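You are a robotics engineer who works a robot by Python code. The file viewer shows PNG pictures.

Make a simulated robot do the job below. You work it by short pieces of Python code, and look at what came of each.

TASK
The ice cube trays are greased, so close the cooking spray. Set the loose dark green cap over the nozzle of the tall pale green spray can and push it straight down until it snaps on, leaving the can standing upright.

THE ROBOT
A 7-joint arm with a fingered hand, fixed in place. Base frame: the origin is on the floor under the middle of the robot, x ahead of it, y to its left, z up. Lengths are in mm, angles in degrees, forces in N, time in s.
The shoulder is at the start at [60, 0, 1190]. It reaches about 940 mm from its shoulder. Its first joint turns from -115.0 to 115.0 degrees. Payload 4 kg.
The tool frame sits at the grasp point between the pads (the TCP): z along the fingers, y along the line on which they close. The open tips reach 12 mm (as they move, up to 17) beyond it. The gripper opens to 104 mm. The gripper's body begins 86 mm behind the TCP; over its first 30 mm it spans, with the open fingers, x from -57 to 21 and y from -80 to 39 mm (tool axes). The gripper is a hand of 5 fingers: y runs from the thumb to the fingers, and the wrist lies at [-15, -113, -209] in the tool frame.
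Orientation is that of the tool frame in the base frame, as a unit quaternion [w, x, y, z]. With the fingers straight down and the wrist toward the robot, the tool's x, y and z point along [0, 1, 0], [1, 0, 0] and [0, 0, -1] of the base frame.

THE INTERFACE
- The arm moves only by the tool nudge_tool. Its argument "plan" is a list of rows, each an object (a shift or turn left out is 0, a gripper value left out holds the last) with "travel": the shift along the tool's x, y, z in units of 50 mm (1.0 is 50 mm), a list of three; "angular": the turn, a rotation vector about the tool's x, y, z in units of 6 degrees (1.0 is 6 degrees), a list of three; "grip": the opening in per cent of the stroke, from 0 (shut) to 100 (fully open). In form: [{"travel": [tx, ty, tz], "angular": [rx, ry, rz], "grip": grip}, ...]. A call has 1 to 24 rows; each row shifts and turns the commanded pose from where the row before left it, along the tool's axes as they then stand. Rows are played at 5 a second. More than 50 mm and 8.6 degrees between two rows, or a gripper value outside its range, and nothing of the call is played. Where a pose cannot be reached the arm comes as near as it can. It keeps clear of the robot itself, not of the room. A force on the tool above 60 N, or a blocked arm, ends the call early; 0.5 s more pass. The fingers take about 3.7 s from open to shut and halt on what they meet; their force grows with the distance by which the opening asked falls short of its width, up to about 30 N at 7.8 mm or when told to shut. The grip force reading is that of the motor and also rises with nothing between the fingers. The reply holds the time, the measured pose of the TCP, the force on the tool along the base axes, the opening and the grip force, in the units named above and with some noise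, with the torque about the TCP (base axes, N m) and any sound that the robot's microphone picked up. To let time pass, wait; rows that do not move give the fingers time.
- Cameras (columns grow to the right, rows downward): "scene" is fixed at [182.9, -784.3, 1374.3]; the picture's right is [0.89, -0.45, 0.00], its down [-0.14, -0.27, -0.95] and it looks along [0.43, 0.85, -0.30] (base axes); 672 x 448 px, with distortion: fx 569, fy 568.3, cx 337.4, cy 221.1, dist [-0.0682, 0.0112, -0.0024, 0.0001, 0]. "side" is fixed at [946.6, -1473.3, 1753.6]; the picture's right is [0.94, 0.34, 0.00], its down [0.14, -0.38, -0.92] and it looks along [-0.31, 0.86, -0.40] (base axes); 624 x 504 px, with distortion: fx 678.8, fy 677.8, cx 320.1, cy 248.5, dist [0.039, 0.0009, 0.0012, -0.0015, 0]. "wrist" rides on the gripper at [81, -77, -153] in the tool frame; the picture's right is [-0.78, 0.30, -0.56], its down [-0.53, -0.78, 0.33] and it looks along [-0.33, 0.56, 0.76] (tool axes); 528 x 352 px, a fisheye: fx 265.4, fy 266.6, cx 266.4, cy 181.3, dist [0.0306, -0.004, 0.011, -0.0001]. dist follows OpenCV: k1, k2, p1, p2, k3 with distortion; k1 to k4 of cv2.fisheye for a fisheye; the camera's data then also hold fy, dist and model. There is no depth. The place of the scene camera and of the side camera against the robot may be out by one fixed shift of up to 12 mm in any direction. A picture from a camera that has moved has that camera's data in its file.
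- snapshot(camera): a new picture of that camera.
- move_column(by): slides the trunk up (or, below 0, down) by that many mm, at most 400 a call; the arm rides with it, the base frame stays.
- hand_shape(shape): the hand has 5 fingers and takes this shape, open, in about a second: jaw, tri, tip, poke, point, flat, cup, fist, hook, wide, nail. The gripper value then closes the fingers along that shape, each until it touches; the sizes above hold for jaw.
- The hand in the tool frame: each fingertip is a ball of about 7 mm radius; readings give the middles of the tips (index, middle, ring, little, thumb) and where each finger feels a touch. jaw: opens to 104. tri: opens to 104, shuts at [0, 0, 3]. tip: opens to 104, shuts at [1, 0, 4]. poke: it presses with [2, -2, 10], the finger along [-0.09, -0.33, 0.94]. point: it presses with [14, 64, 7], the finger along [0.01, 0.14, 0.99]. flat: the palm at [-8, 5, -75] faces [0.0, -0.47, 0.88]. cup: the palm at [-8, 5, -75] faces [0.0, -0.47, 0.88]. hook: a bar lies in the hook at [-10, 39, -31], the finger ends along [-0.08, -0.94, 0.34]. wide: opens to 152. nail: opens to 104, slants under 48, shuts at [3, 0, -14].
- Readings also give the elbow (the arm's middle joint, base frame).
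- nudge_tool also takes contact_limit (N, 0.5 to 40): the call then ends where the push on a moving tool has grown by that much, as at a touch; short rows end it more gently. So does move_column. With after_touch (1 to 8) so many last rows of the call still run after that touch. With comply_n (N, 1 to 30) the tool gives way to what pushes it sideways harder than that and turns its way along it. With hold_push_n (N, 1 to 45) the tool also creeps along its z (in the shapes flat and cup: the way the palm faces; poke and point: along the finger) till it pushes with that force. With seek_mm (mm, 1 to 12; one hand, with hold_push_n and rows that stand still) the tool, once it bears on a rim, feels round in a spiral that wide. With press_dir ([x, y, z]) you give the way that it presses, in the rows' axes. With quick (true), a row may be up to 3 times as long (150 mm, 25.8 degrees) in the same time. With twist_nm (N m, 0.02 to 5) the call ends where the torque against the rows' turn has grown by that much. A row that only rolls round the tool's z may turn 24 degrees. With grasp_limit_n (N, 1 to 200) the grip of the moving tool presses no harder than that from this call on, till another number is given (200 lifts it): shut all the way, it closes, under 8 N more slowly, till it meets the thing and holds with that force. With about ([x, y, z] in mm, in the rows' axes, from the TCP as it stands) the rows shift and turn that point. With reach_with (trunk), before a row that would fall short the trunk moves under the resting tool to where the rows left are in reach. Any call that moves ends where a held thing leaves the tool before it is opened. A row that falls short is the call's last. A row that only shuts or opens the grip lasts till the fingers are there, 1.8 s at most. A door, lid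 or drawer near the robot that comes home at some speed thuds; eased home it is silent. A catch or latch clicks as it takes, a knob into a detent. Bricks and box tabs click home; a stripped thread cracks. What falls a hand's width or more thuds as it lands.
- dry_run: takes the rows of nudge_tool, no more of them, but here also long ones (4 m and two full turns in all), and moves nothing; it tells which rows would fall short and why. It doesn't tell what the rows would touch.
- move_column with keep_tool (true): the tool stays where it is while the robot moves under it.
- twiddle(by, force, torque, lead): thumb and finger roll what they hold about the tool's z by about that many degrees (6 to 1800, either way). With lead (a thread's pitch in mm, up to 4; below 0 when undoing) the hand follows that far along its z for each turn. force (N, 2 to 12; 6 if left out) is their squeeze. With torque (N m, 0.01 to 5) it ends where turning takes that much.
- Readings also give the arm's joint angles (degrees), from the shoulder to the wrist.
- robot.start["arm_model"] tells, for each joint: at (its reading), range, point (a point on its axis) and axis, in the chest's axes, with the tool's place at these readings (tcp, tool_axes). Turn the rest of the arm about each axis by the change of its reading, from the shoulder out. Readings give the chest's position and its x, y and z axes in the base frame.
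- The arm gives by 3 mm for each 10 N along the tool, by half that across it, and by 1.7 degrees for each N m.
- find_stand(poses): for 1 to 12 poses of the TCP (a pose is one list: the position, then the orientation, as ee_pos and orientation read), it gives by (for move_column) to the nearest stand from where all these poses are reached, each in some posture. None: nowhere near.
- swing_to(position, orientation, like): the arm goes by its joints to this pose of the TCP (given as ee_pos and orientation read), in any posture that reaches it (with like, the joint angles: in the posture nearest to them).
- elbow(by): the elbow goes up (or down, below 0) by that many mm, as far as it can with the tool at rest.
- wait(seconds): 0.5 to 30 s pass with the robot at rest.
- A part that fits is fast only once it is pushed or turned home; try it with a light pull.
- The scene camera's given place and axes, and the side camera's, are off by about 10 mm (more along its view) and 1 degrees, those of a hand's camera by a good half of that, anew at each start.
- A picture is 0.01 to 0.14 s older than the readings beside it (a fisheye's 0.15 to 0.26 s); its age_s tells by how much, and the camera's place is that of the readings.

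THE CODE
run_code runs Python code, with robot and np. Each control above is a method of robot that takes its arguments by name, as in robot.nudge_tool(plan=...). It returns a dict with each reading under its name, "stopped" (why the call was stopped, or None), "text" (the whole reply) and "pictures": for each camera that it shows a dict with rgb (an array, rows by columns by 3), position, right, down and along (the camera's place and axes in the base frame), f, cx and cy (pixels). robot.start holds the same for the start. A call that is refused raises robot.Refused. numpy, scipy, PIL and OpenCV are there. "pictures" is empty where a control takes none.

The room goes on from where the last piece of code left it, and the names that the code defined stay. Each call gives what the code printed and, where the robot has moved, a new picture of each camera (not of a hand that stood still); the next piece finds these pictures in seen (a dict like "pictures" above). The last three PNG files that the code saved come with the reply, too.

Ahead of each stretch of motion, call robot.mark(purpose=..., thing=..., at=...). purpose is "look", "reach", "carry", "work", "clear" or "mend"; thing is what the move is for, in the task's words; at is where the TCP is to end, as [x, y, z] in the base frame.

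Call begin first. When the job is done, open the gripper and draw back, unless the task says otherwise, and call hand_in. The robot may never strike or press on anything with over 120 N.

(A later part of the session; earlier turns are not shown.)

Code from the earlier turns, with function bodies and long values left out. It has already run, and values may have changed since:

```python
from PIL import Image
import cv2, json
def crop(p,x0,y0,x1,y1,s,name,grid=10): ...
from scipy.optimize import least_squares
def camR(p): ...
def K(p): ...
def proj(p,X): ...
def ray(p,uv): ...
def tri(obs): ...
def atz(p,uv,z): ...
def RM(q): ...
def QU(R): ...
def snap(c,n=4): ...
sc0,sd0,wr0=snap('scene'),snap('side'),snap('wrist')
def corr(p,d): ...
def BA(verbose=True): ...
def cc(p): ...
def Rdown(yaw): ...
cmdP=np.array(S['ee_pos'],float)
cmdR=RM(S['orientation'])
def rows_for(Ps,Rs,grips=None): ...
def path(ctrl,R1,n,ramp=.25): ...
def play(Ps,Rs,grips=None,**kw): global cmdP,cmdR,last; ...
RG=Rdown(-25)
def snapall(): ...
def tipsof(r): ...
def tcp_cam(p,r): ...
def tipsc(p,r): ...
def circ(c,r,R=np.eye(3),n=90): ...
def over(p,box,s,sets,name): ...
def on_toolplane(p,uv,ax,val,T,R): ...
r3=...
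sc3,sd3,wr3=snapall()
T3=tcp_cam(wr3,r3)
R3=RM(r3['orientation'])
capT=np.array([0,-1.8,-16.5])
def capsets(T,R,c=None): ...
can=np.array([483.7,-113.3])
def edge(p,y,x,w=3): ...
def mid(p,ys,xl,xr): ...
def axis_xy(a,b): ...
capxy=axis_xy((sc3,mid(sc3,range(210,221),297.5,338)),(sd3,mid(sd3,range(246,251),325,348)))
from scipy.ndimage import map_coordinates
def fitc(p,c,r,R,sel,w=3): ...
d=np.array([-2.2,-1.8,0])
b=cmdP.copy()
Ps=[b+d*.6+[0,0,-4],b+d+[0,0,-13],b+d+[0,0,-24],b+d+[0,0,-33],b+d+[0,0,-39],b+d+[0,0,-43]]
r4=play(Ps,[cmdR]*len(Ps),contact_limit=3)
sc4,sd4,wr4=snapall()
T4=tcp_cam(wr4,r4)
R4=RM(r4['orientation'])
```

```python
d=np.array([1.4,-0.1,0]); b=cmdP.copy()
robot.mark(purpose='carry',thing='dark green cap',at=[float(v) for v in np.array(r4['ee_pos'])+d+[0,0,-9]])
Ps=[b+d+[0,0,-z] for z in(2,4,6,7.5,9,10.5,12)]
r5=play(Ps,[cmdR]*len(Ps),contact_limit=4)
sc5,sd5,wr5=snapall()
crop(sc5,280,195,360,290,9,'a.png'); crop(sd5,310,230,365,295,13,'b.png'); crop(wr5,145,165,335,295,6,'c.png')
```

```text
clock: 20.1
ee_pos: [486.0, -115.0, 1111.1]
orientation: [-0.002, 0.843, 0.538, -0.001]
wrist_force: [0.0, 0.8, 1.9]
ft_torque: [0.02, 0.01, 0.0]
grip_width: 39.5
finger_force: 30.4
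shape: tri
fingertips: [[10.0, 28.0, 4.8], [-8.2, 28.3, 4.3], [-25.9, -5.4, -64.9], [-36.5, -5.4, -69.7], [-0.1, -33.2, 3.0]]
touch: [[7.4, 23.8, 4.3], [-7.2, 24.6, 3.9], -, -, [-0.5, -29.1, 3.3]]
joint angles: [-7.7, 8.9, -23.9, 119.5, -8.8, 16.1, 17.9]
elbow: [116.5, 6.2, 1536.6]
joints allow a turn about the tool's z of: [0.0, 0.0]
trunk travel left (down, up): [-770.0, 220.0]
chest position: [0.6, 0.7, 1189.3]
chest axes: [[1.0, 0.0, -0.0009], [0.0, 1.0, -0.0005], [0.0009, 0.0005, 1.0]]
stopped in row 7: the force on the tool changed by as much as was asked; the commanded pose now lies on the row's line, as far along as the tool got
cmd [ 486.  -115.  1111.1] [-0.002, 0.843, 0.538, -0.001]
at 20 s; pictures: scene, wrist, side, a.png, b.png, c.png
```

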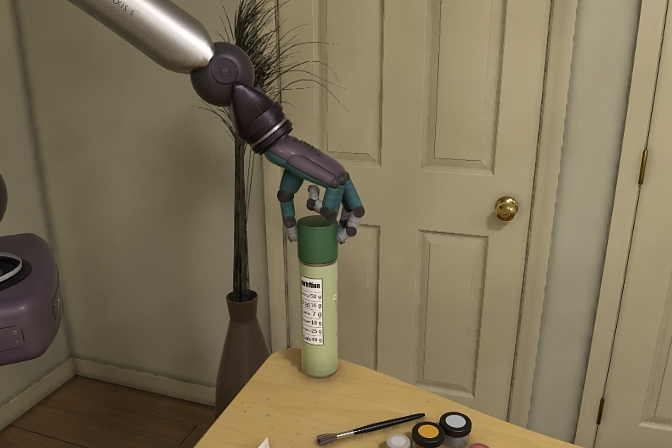

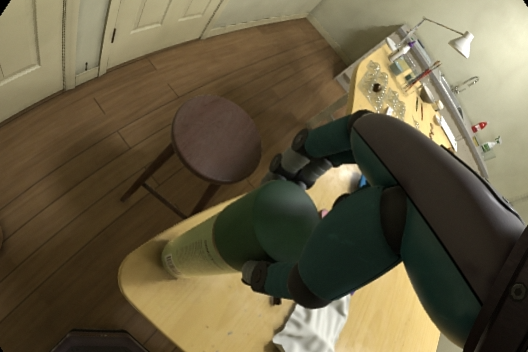

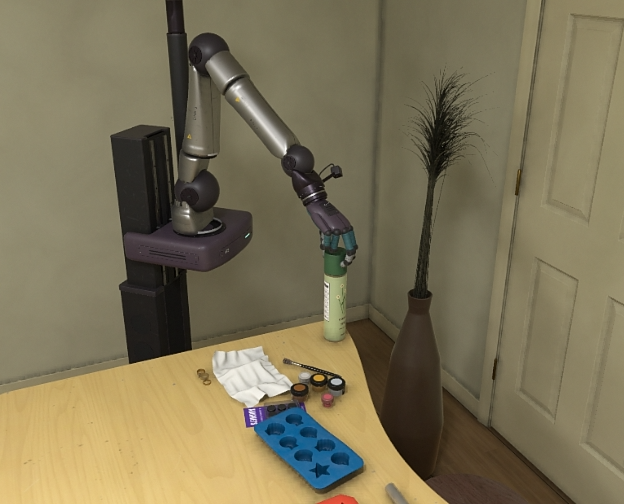

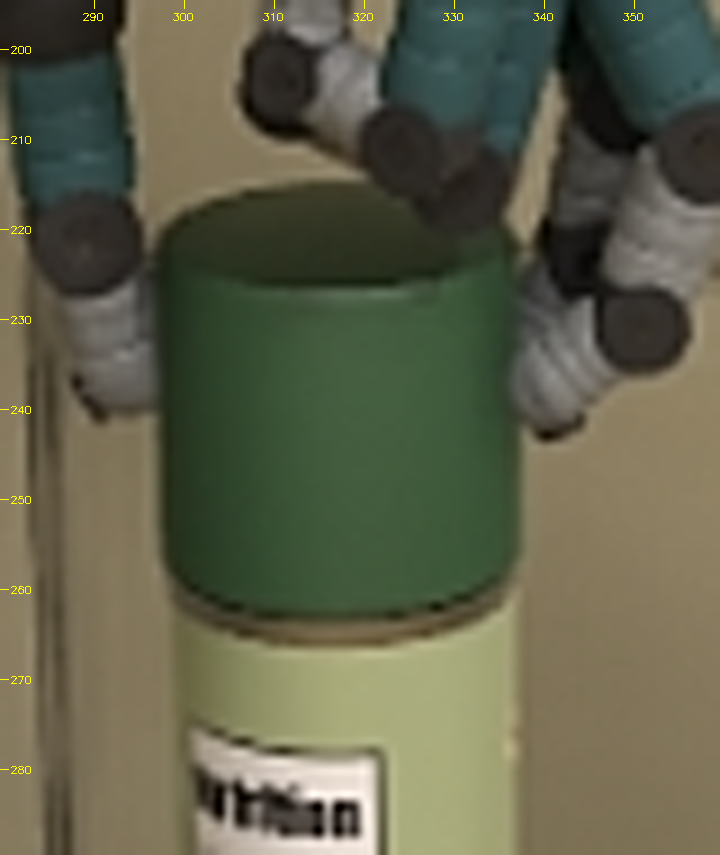

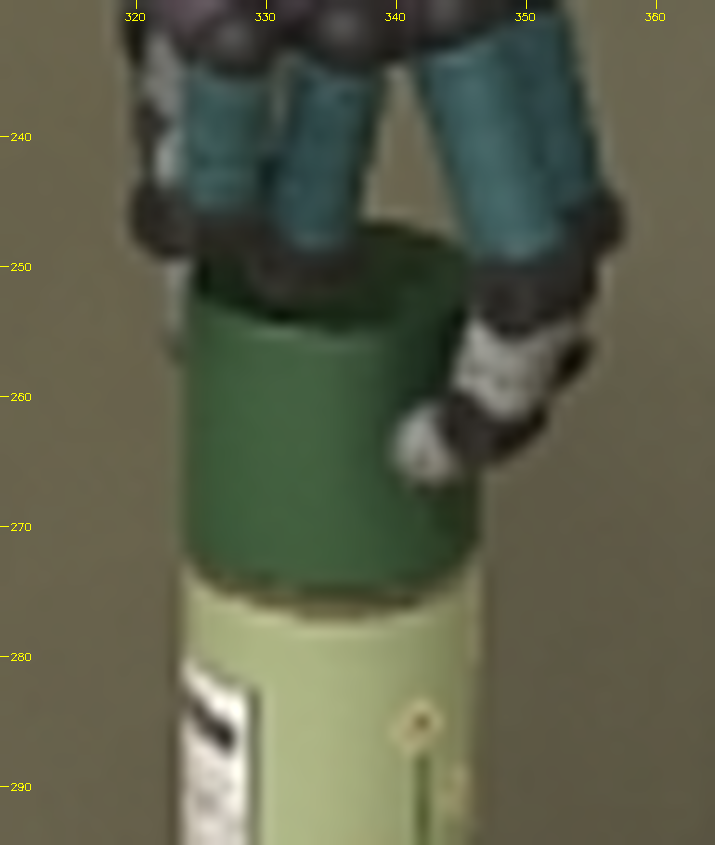

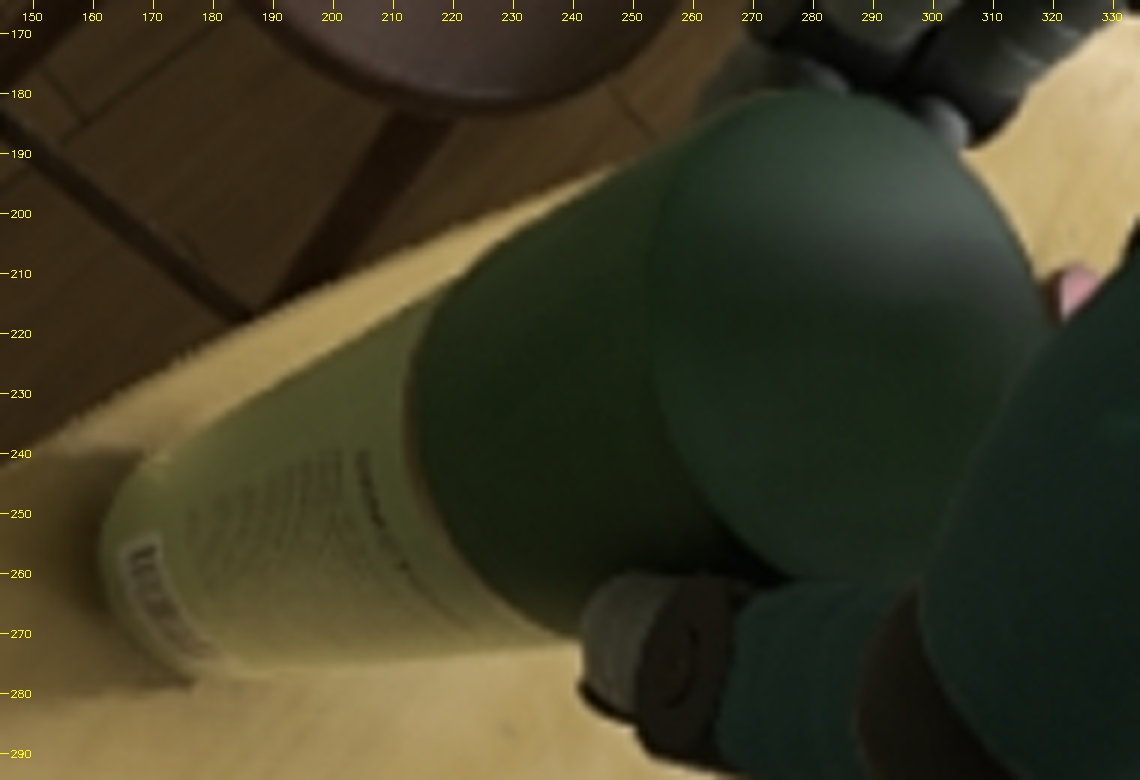

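```python
print('cap',axis_xy((sc5,mid(sc5,range(245,255),297.5,337.5)),(sd5,mid(sd5,range(266,271),323.6,346.5))))
cmdR=RG.copy(); b=cmdP.copy()
robot.mark(purpose='work',thing='dark green cap',at=[float(v) for v in b+[0,0,-5]])
Ps=[b+[0,0,-z] for z in np.arange(1.5,15.1,1.5)]
r6=play(Ps,[cmdR]*len(Ps),contact_limit=35)
sc6,sd6,wr6=snapall()
crop(sc6,280,195,360,290,9,'a.png'); crop(sd6,310,230,365,295,13,'b.png'); crop(wr6,145,165,335,295,6,'c.png')
```

```text
249.5 297.17 337.39 0.06 0.04
   268.0 323.56 346.41 0.01 0.05
cap [ 483.43 -112.52]
clock: 22.4
ee_pos: [486.2, -117.0, 1108.9]
orientation: [0.0, 0.843, 0.538, 0.004]
wrist_force: [-0.6, 1.3, 26.7]
ft_torque: [0.12, 0.24, 0.08]
grip_width: 40.8
finger_force: 30.1
shape: tri
fingertips: [[10.0, 28.0, 4.8], [-8.0, 29.0, 2.5], [-25.9, -5.4, -64.9], [-36.5, -5.4, -69.7], [2.2, -34.2, 3.3]]
touch: [[8.1, 24.1, 3.8], [-8.3, 25.3, 3.8], -, -, [1.5, -28.7, 2.9]]
joint angles: [-6.6, 9.6, -23.2, 119.8, -7.6, 14.6, 16.9]
elbow: [117.2, 7.1, 1536.2]
joints allow a turn about the tool's z of: [0.0, 0.0]
trunk travel left (down, up): [-770.0, 220.0]
chest position: [-1.1, 1.8, 1189.4]
chest axes: [[1.0, 0.0, 0.0008], [0.0, 1.0, -0.0011], [-0.0008, 0.0011, 1.0]]
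heard: snap
cmd [ 486.  -115.  1096.1] [0.0, 0.843, 0.537, 0.0]
at 22 s; pictures: scene, wrist, side, a.png, b.png, c.png
```

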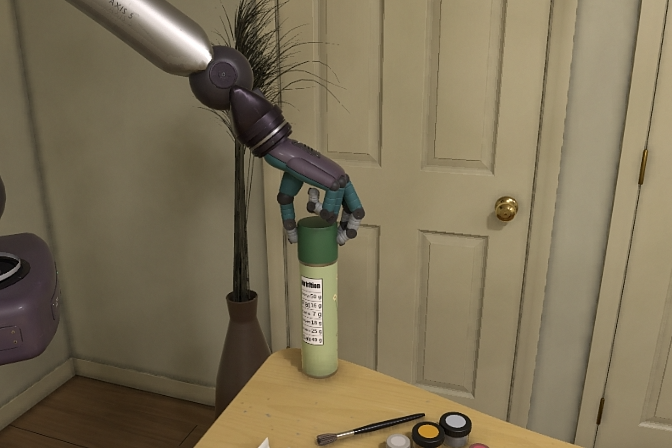

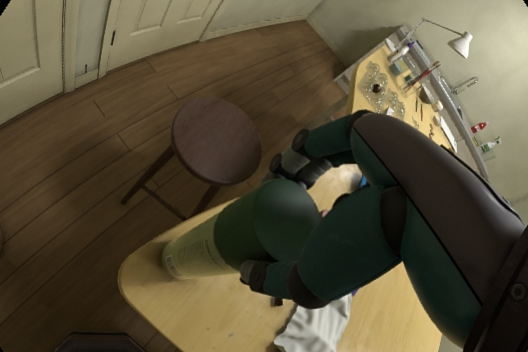

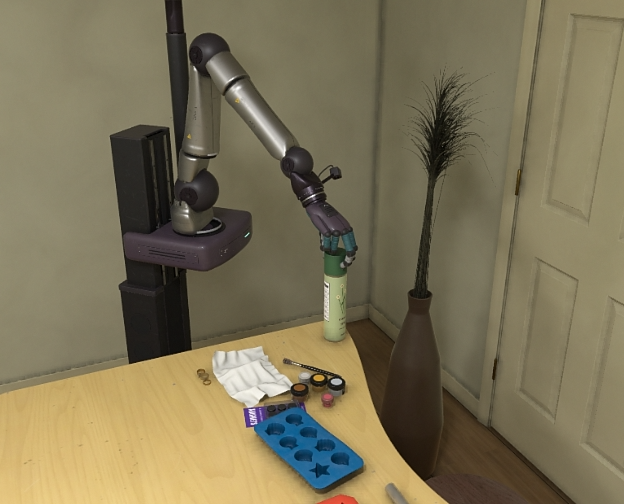

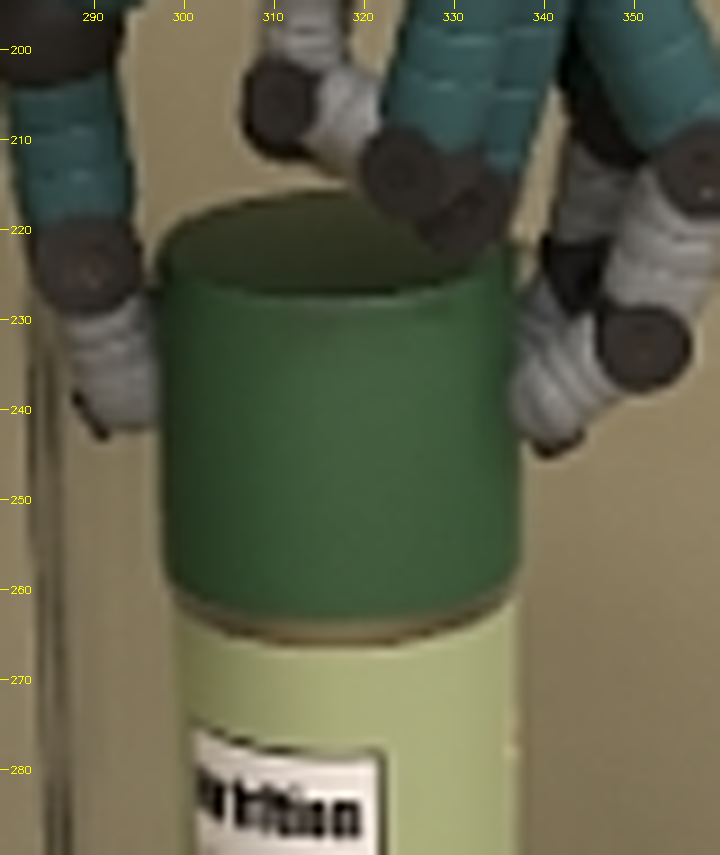

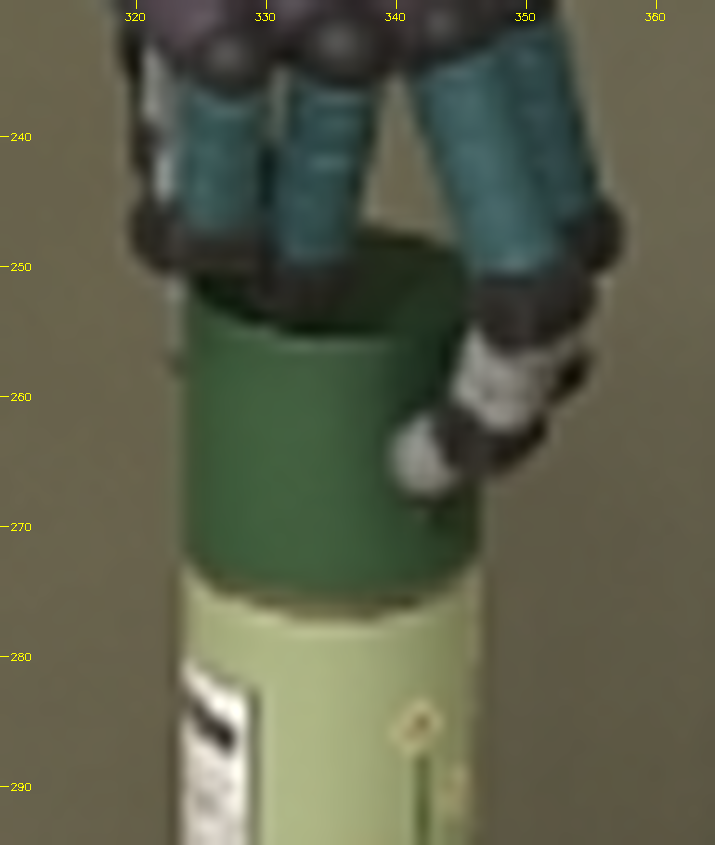

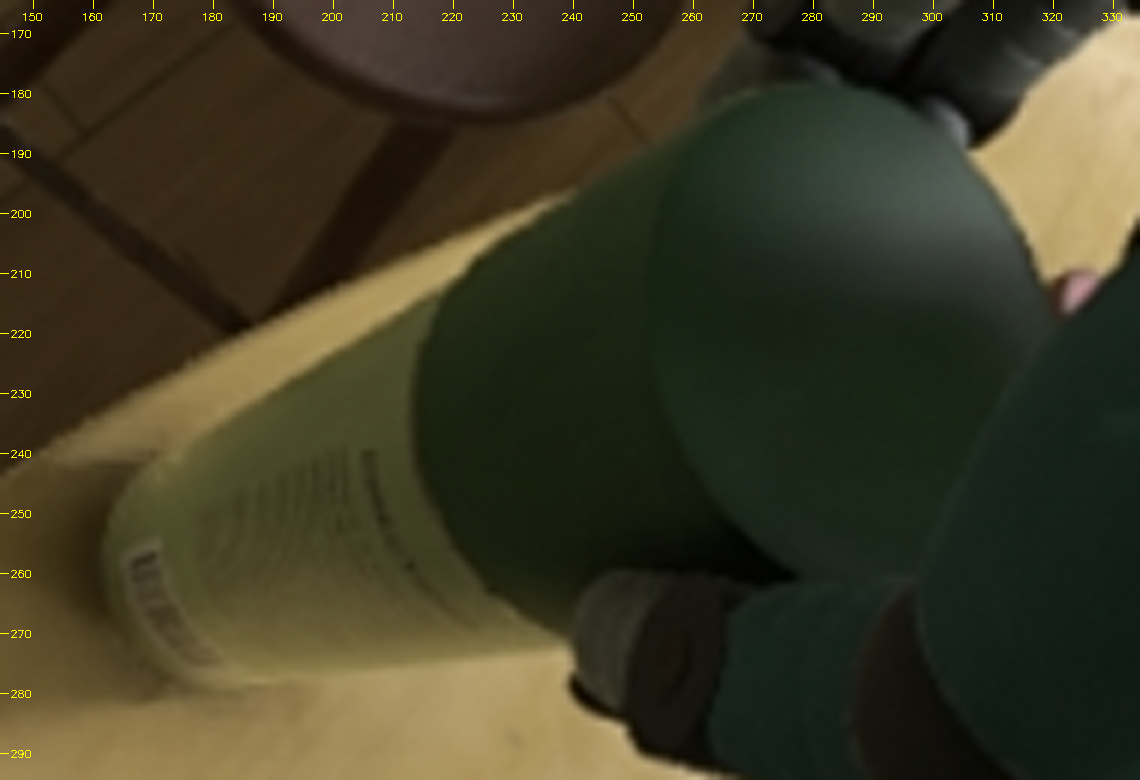

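```python
b=cmdP.copy()
robot.mark(purpose='work',thing='dark green cap',at=[float(v) for v in b+[0,0,17]])
Ps=[b+[0,0,z] for z in(4,9,13,15.5,17,17,17,17)]
r7=play(Ps,[cmdR]*len(Ps))
sc7,sd7,wr7=snapall()
a=np.hstack([p['rgb'][195:390,280:360] for p in(sc5,sc6,sc7)])
Image.fromarray(cv2.resize(a,None,fx=5,fy=5,interpolation=cv2.INTER_CUBIC)).save('a.png')
def shift(p,q,box):
    x0,y0,x1,y1=box; f=lambda s:cv2.cvtColor(s['rgb'],cv2.COLOR_RGB2GRAY).astype(np.float32)
    w=np.array([[1,0,x0],[0,1,y0]],np.float32)
    _,w=cv2.findTransformECC(f(p)[y0:y1,x0:x1].copy(),f(q),w,cv2.MOTION_TRANSLATION,(3,100,1e-6),None,1); return w[:,2]-[x0,y0]
for q in(sc5,sc6,sc7): print('label',shift(sc0,q,(302,274,334,346)),'cap edge',shift(sc6,q,(303,222,322,234)))
```

```text
clock: 24.1
ee_pos: [485.5, -115.7, 1112.4]
orientation: [-0.001, 0.843, 0.538, -0.001]
wrist_force: [0.3, 0.0, -2.1]
mean force: [0.18, 0.07, -2.35]
ft_torque: [-0.01, 0.01, -0.03]
grip_width: 39.7
finger_force: 30.0
shape: tri
fingertips: [[10.0, 28.0, 4.8], [-8.2, 28.9, 4.4], [-25.9, -5.4, -64.9], [-36.5, -5.4, -69.7], [1.6, -34.9, 2.7]]
touch: [[8.6, 23.8, 3.8], [-7.9, 25.4, 3.7], -, -, [0.8, -29.6, 3.1]]
joint angles: [-7.7, 8.8, -24.0, 119.6, -8.9, 16.2, 17.9]
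elbow: [112.9, 7.4, 1534.2]
joints allow a turn about the tool's z of: [0.0, 0.0]
trunk travel left (down, up): [-770.0, 220.0]
chest position: [0.9, 0.6, 1189.0]
chest axes: [[1.0, 0.0, -0.0011], [0.0, 1.0, -0.0004], [0.0011, 0.0004, 1.0]]
cmd [ 486.  -115.  1113.1] [0.0, 0.843, 0.537, 0.0]
label [-0.01  0.02] cap edge [ 0.15 -1.01]
label [0.02 0.04] cap edge [0. 0.]
label [-0.37 -0.97] cap edge [-0.41 -1.3 ]
at 24 s; pictures: scene, wrist, side, a.png
```

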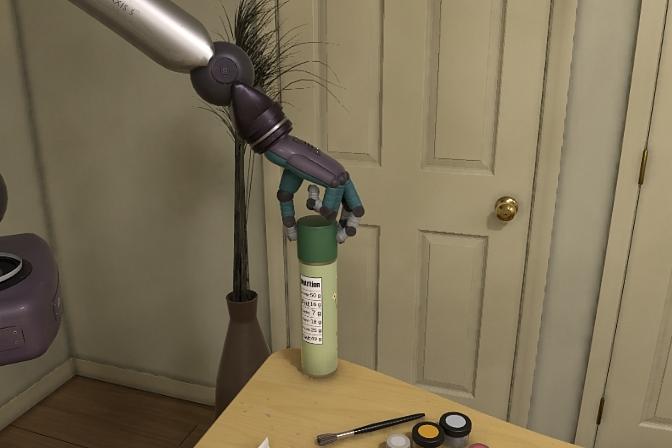

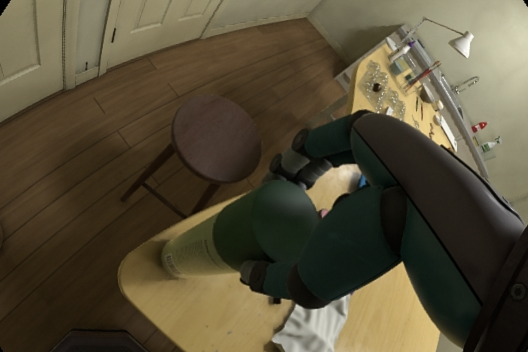

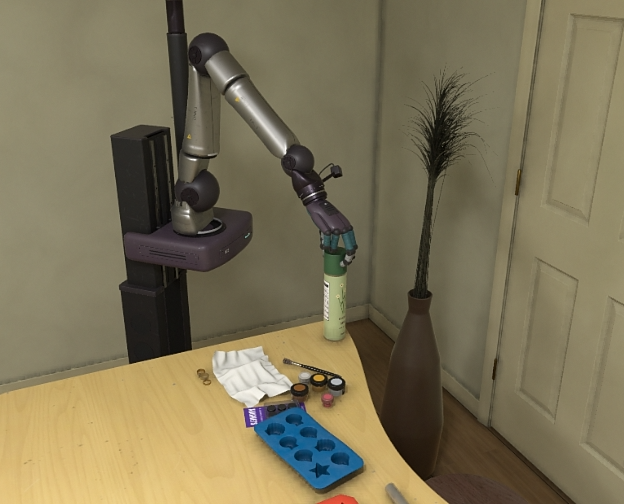

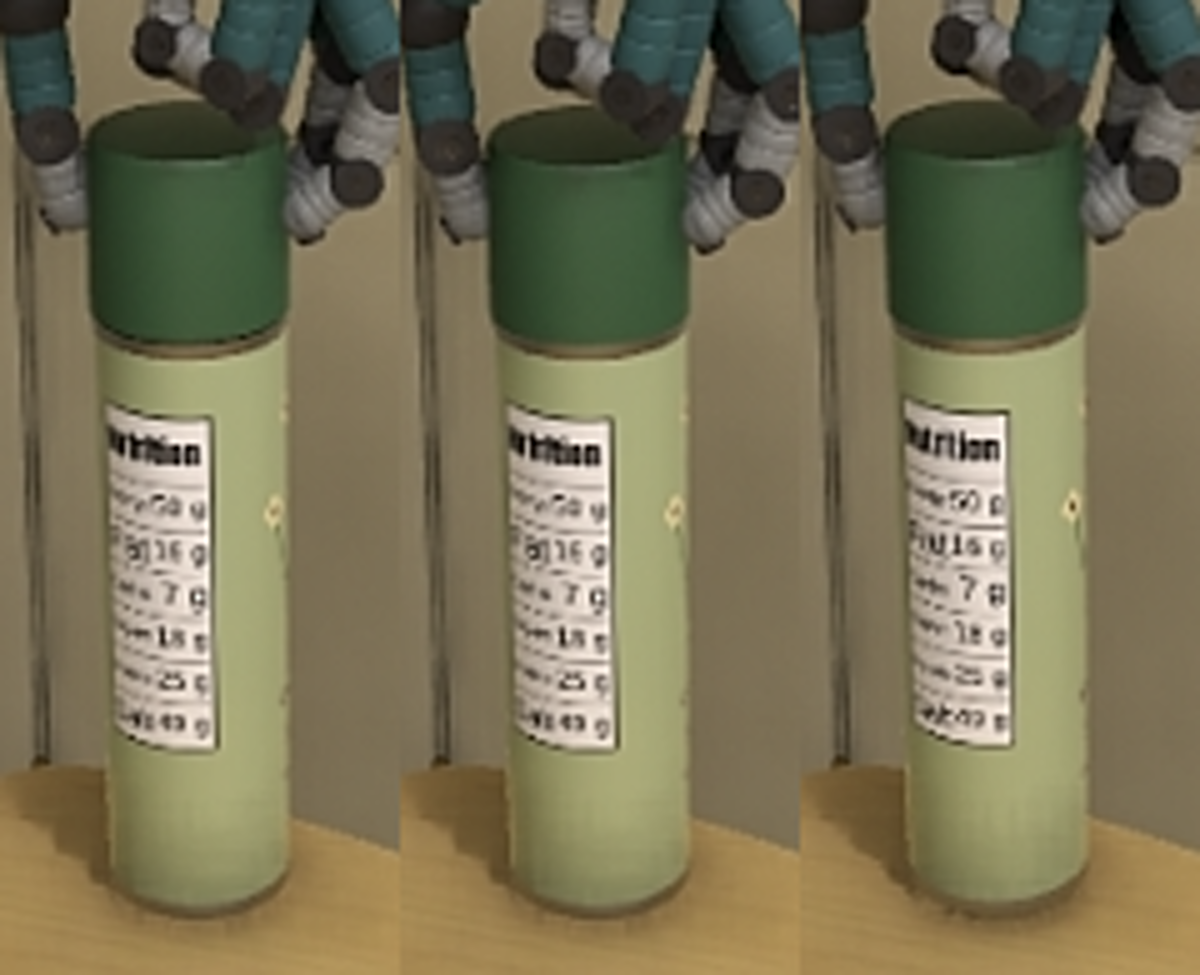

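```python
b=cmdP.copy()
robot.mark(purpose='carry',thing='spray can',at=[float(v) for v in b+[0,0,-3.3]])
r8=play([b+[0,0,-2],b+[0,0,-3.3],b+[0,0,-3.3],b+[0,0,-3.3]],[cmdR]*4)
if r8['mean force'][2]>-1.2:
    robot.mark(purpose='clear',thing='dark green cap',at=[float(v) for v in cmdP+[0,0,110]])
    r9=play([cmdP.copy()],[cmdR],[78])
```

```text
clock: 25.0
ee_pos: [484.7, -115.0, 1111.2]
orientation: [0.0, 0.843, 0.538, 0.0]
wrist_force: [-0.1, -0.4, 1.0]
mean force: [0.29, -0.51, 0.36]
ft_torque: [-0.01, -0.03, -0.02]
grip_width: 39.7
finger_force: 29.8
shape: tri
fingertips: [[10.0, 28.0, 4.8], [-8.2, 28.9, 4.4], [-25.9, -5.4, -64.9], [-36.5, -5.4, -69.7], [1.6, -34.9, 2.7]]
touch: [[7.4, 24.5, 3.5], [-8.8, 25.3, 3.6], -, -, [1.7, -28.9, 3.1]]
joint angles: [-7.6, 9.0, -23.9, 119.7, -8.8, 15.8, 17.9]
elbow: [115.4, 5.1, 1533.5]
joints allow a turn about the tool's z of: [0.0, 0.0]
trunk travel left (down, up): [-770.0, 220.0]
chest position: [0.7, 0.6, 1189.1]
chest axes: [[1.0, 0.0, -0.0009], [0.0, 1.0, -0.0004], [0.0009, 0.0004, 1.0]]
cmd [ 486.  -115.  1109.8] [0.0, 0.843, 0.537, 0.0]
clock: 26.6
ee_pos: [485.6, -114.9, 1109.5]
orientation: [-0.001, 0.843, 0.538, -0.001]
wrist_force: [-0.1, 0.6, 0.3]
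mean force: [0.32, -0.02, 0.38]
ft_torque: [-0.03, 0.0, 0.01]
grip_width: 79.8
finger_force: 0.1
shape: tri
fingertips: [[8.8, 47.3, 4.0], [-7.7, 47.5, 3.5], [-24.3, -7.0, -56.2], [-36.3, -9.7, -62.8], [0.2, -48.5, 2.3]]
joint angles: [-7.6, 9.1, -23.9, 119.8, -8.8, 15.7, 17.9]
elbow: [115.4, 5.1, 1533.5]
joints allow a turn about the tool's z of: [0.0, 0.0]
trunk travel left (down, up): [-770.0, 220.0]
chest position: [0.7, 0.6, 1189.1]
chest axes: [[1.0, 0.0, -0.0009], [0.0, 1.0, -0.0004], [0.0009, 0.0004, 1.0]]
cmd [ 486.  -115.  1109.8] [0.0, 0.843, 0.537, 0.0]
at 27 s; pictures: scene, wrist, side
```

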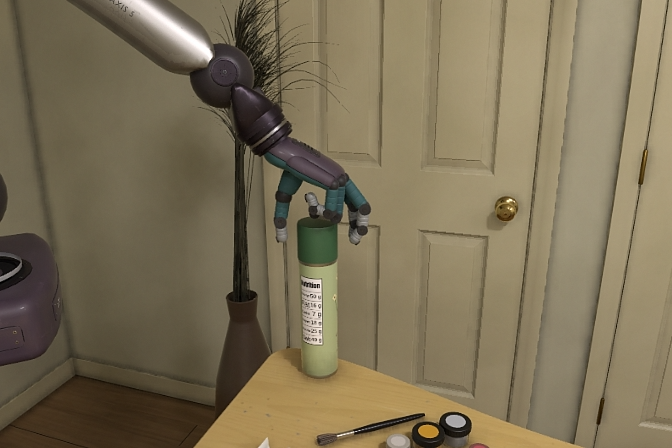

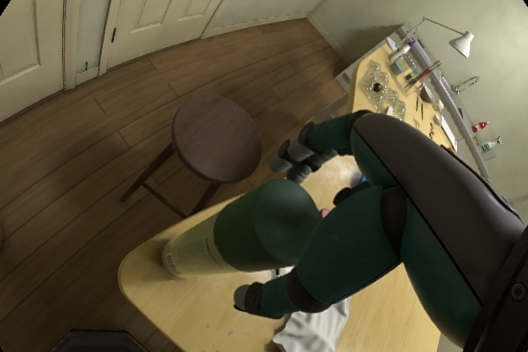

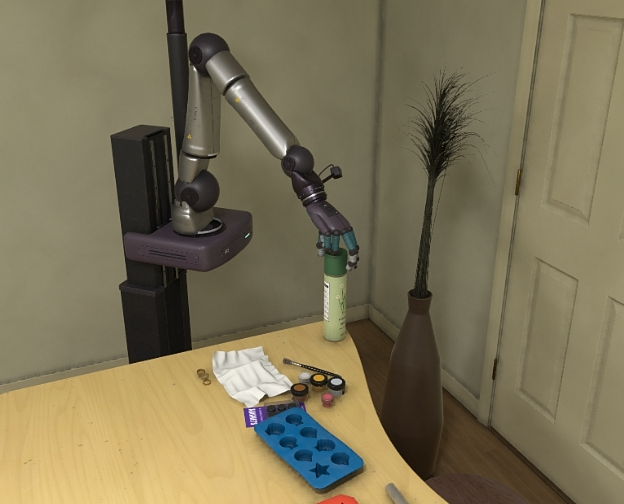

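```python
e=cmdP+[0,0,140]
Ps,Rs=path([e],cmdR,7,ramp=.4)
t=robot.dry_run(plan=rows_for(Ps,Rs))['text'];print(t)
if t.startswith('every row'):
    robot.mark(purpose='clear',thing='dark green cap',at=[float(v) for v in e])
    r10=play(Ps,Rs,[None,None]+[100]*5)
sc9,sd9,wr9=snapall()
print('label',shift(sc0,sc9,(302,274,334,346)),'cap lower edge vs pressed',shift(sc6,sc9,(296,252,340,264)))
crop(sc9,270,195,370,390,5,'a.png'); crop(sd9,290,235,410,435,5,'b.png')
```

```text
every row is in reach
fingertips at the last pose, as now bent (base frame): [[533.0, -128.0, 1246.0], [526.0, -144.0, 1246.0], [469.0, -136.0, 1306.0], [463.0, -145.0, 1313.0], [442.0, -95.0, 1247.0]]
clock: 28.5
ee_pos: [488.3, -115.6, 1249.9]
orientation: [0.0, 0.843, 0.538, 0.0]
wrist_force: [-0.8, -0.3, -0.5]
ft_torque: [-0.01, 0.02, -0.04]
grip_width: 99.0
finger_force: 0.0
shape: tri
fingertips: [[8.8, 58.5, 3.1], [-8.4, 59.4, 4.2], [-24.3, -7.0, -56.2], [-37.0, -9.4, -61.6], [0.1, -59.6, 1.9]]
joint angles: [-9.0, -2.1, -22.8, 105.2, -11.2, 40.9, 17.1]
elbow: [48.5, -2.4, 1536.1]
joints allow a turn about the tool's z of: [130.0, -140.0]
trunk travel left (down, up): [-770.0, 220.0]
chest position: [0.4, 0.6, 1189.1]
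chest axes: [[1.0, 0.0, -0.0007], [0.0, 1.0, -0.0004], [0.0007, 0.0004, 1.0]]
cmd [ 486.  -115.  1249.8] [0.0, 0.843, 0.537, 0.0]
label [-0.2   0.06] cap lower edge vs pressed [-0.23 -0.04]
at 28 s; pictures: scene, wrist, side, a.png, b.png
```

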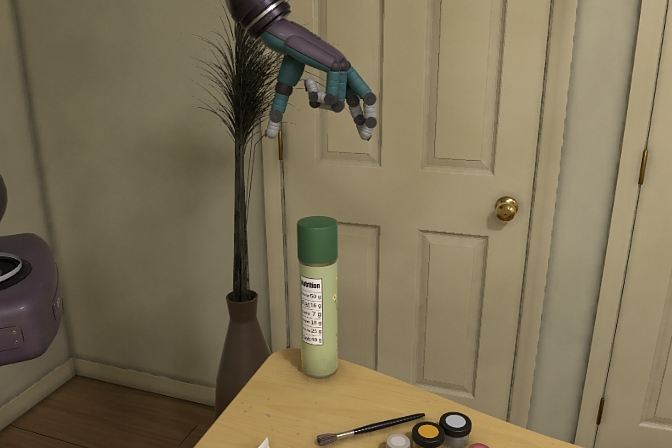

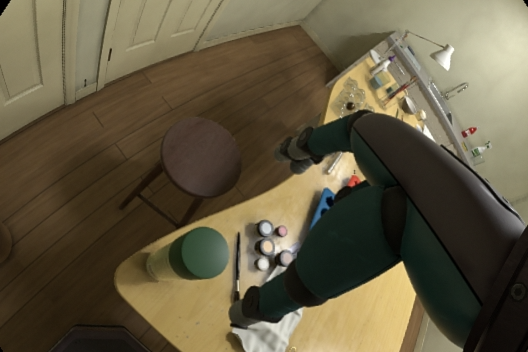

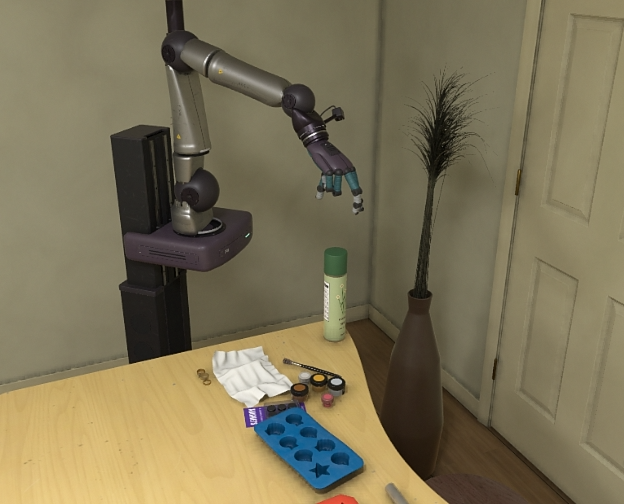

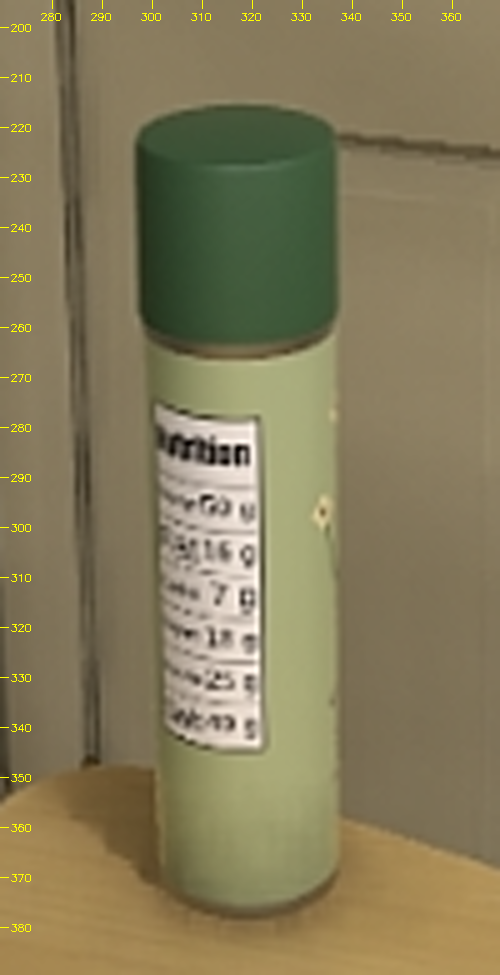

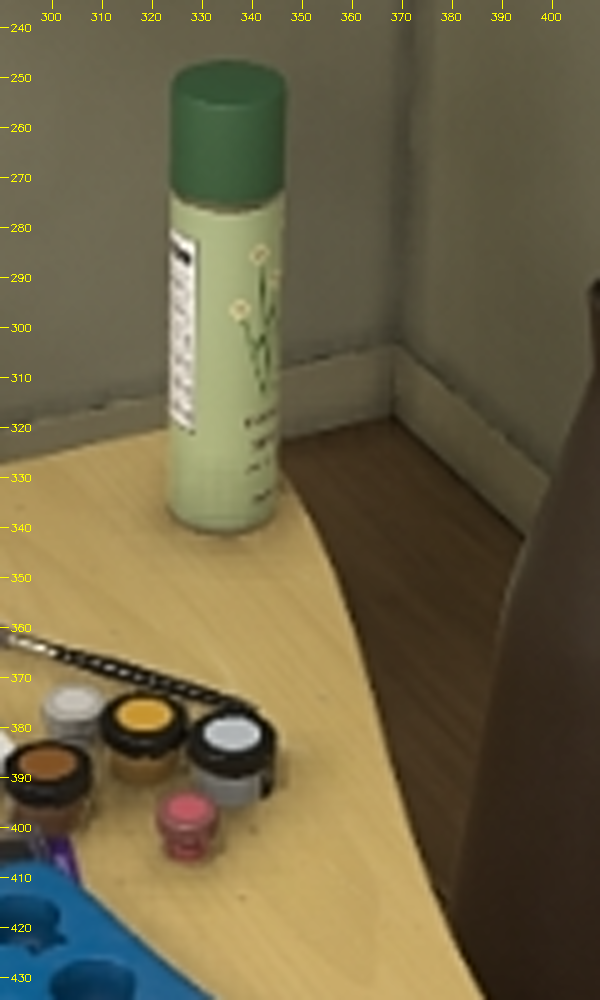

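Request:
hand_in()

```text
Handed in.
```

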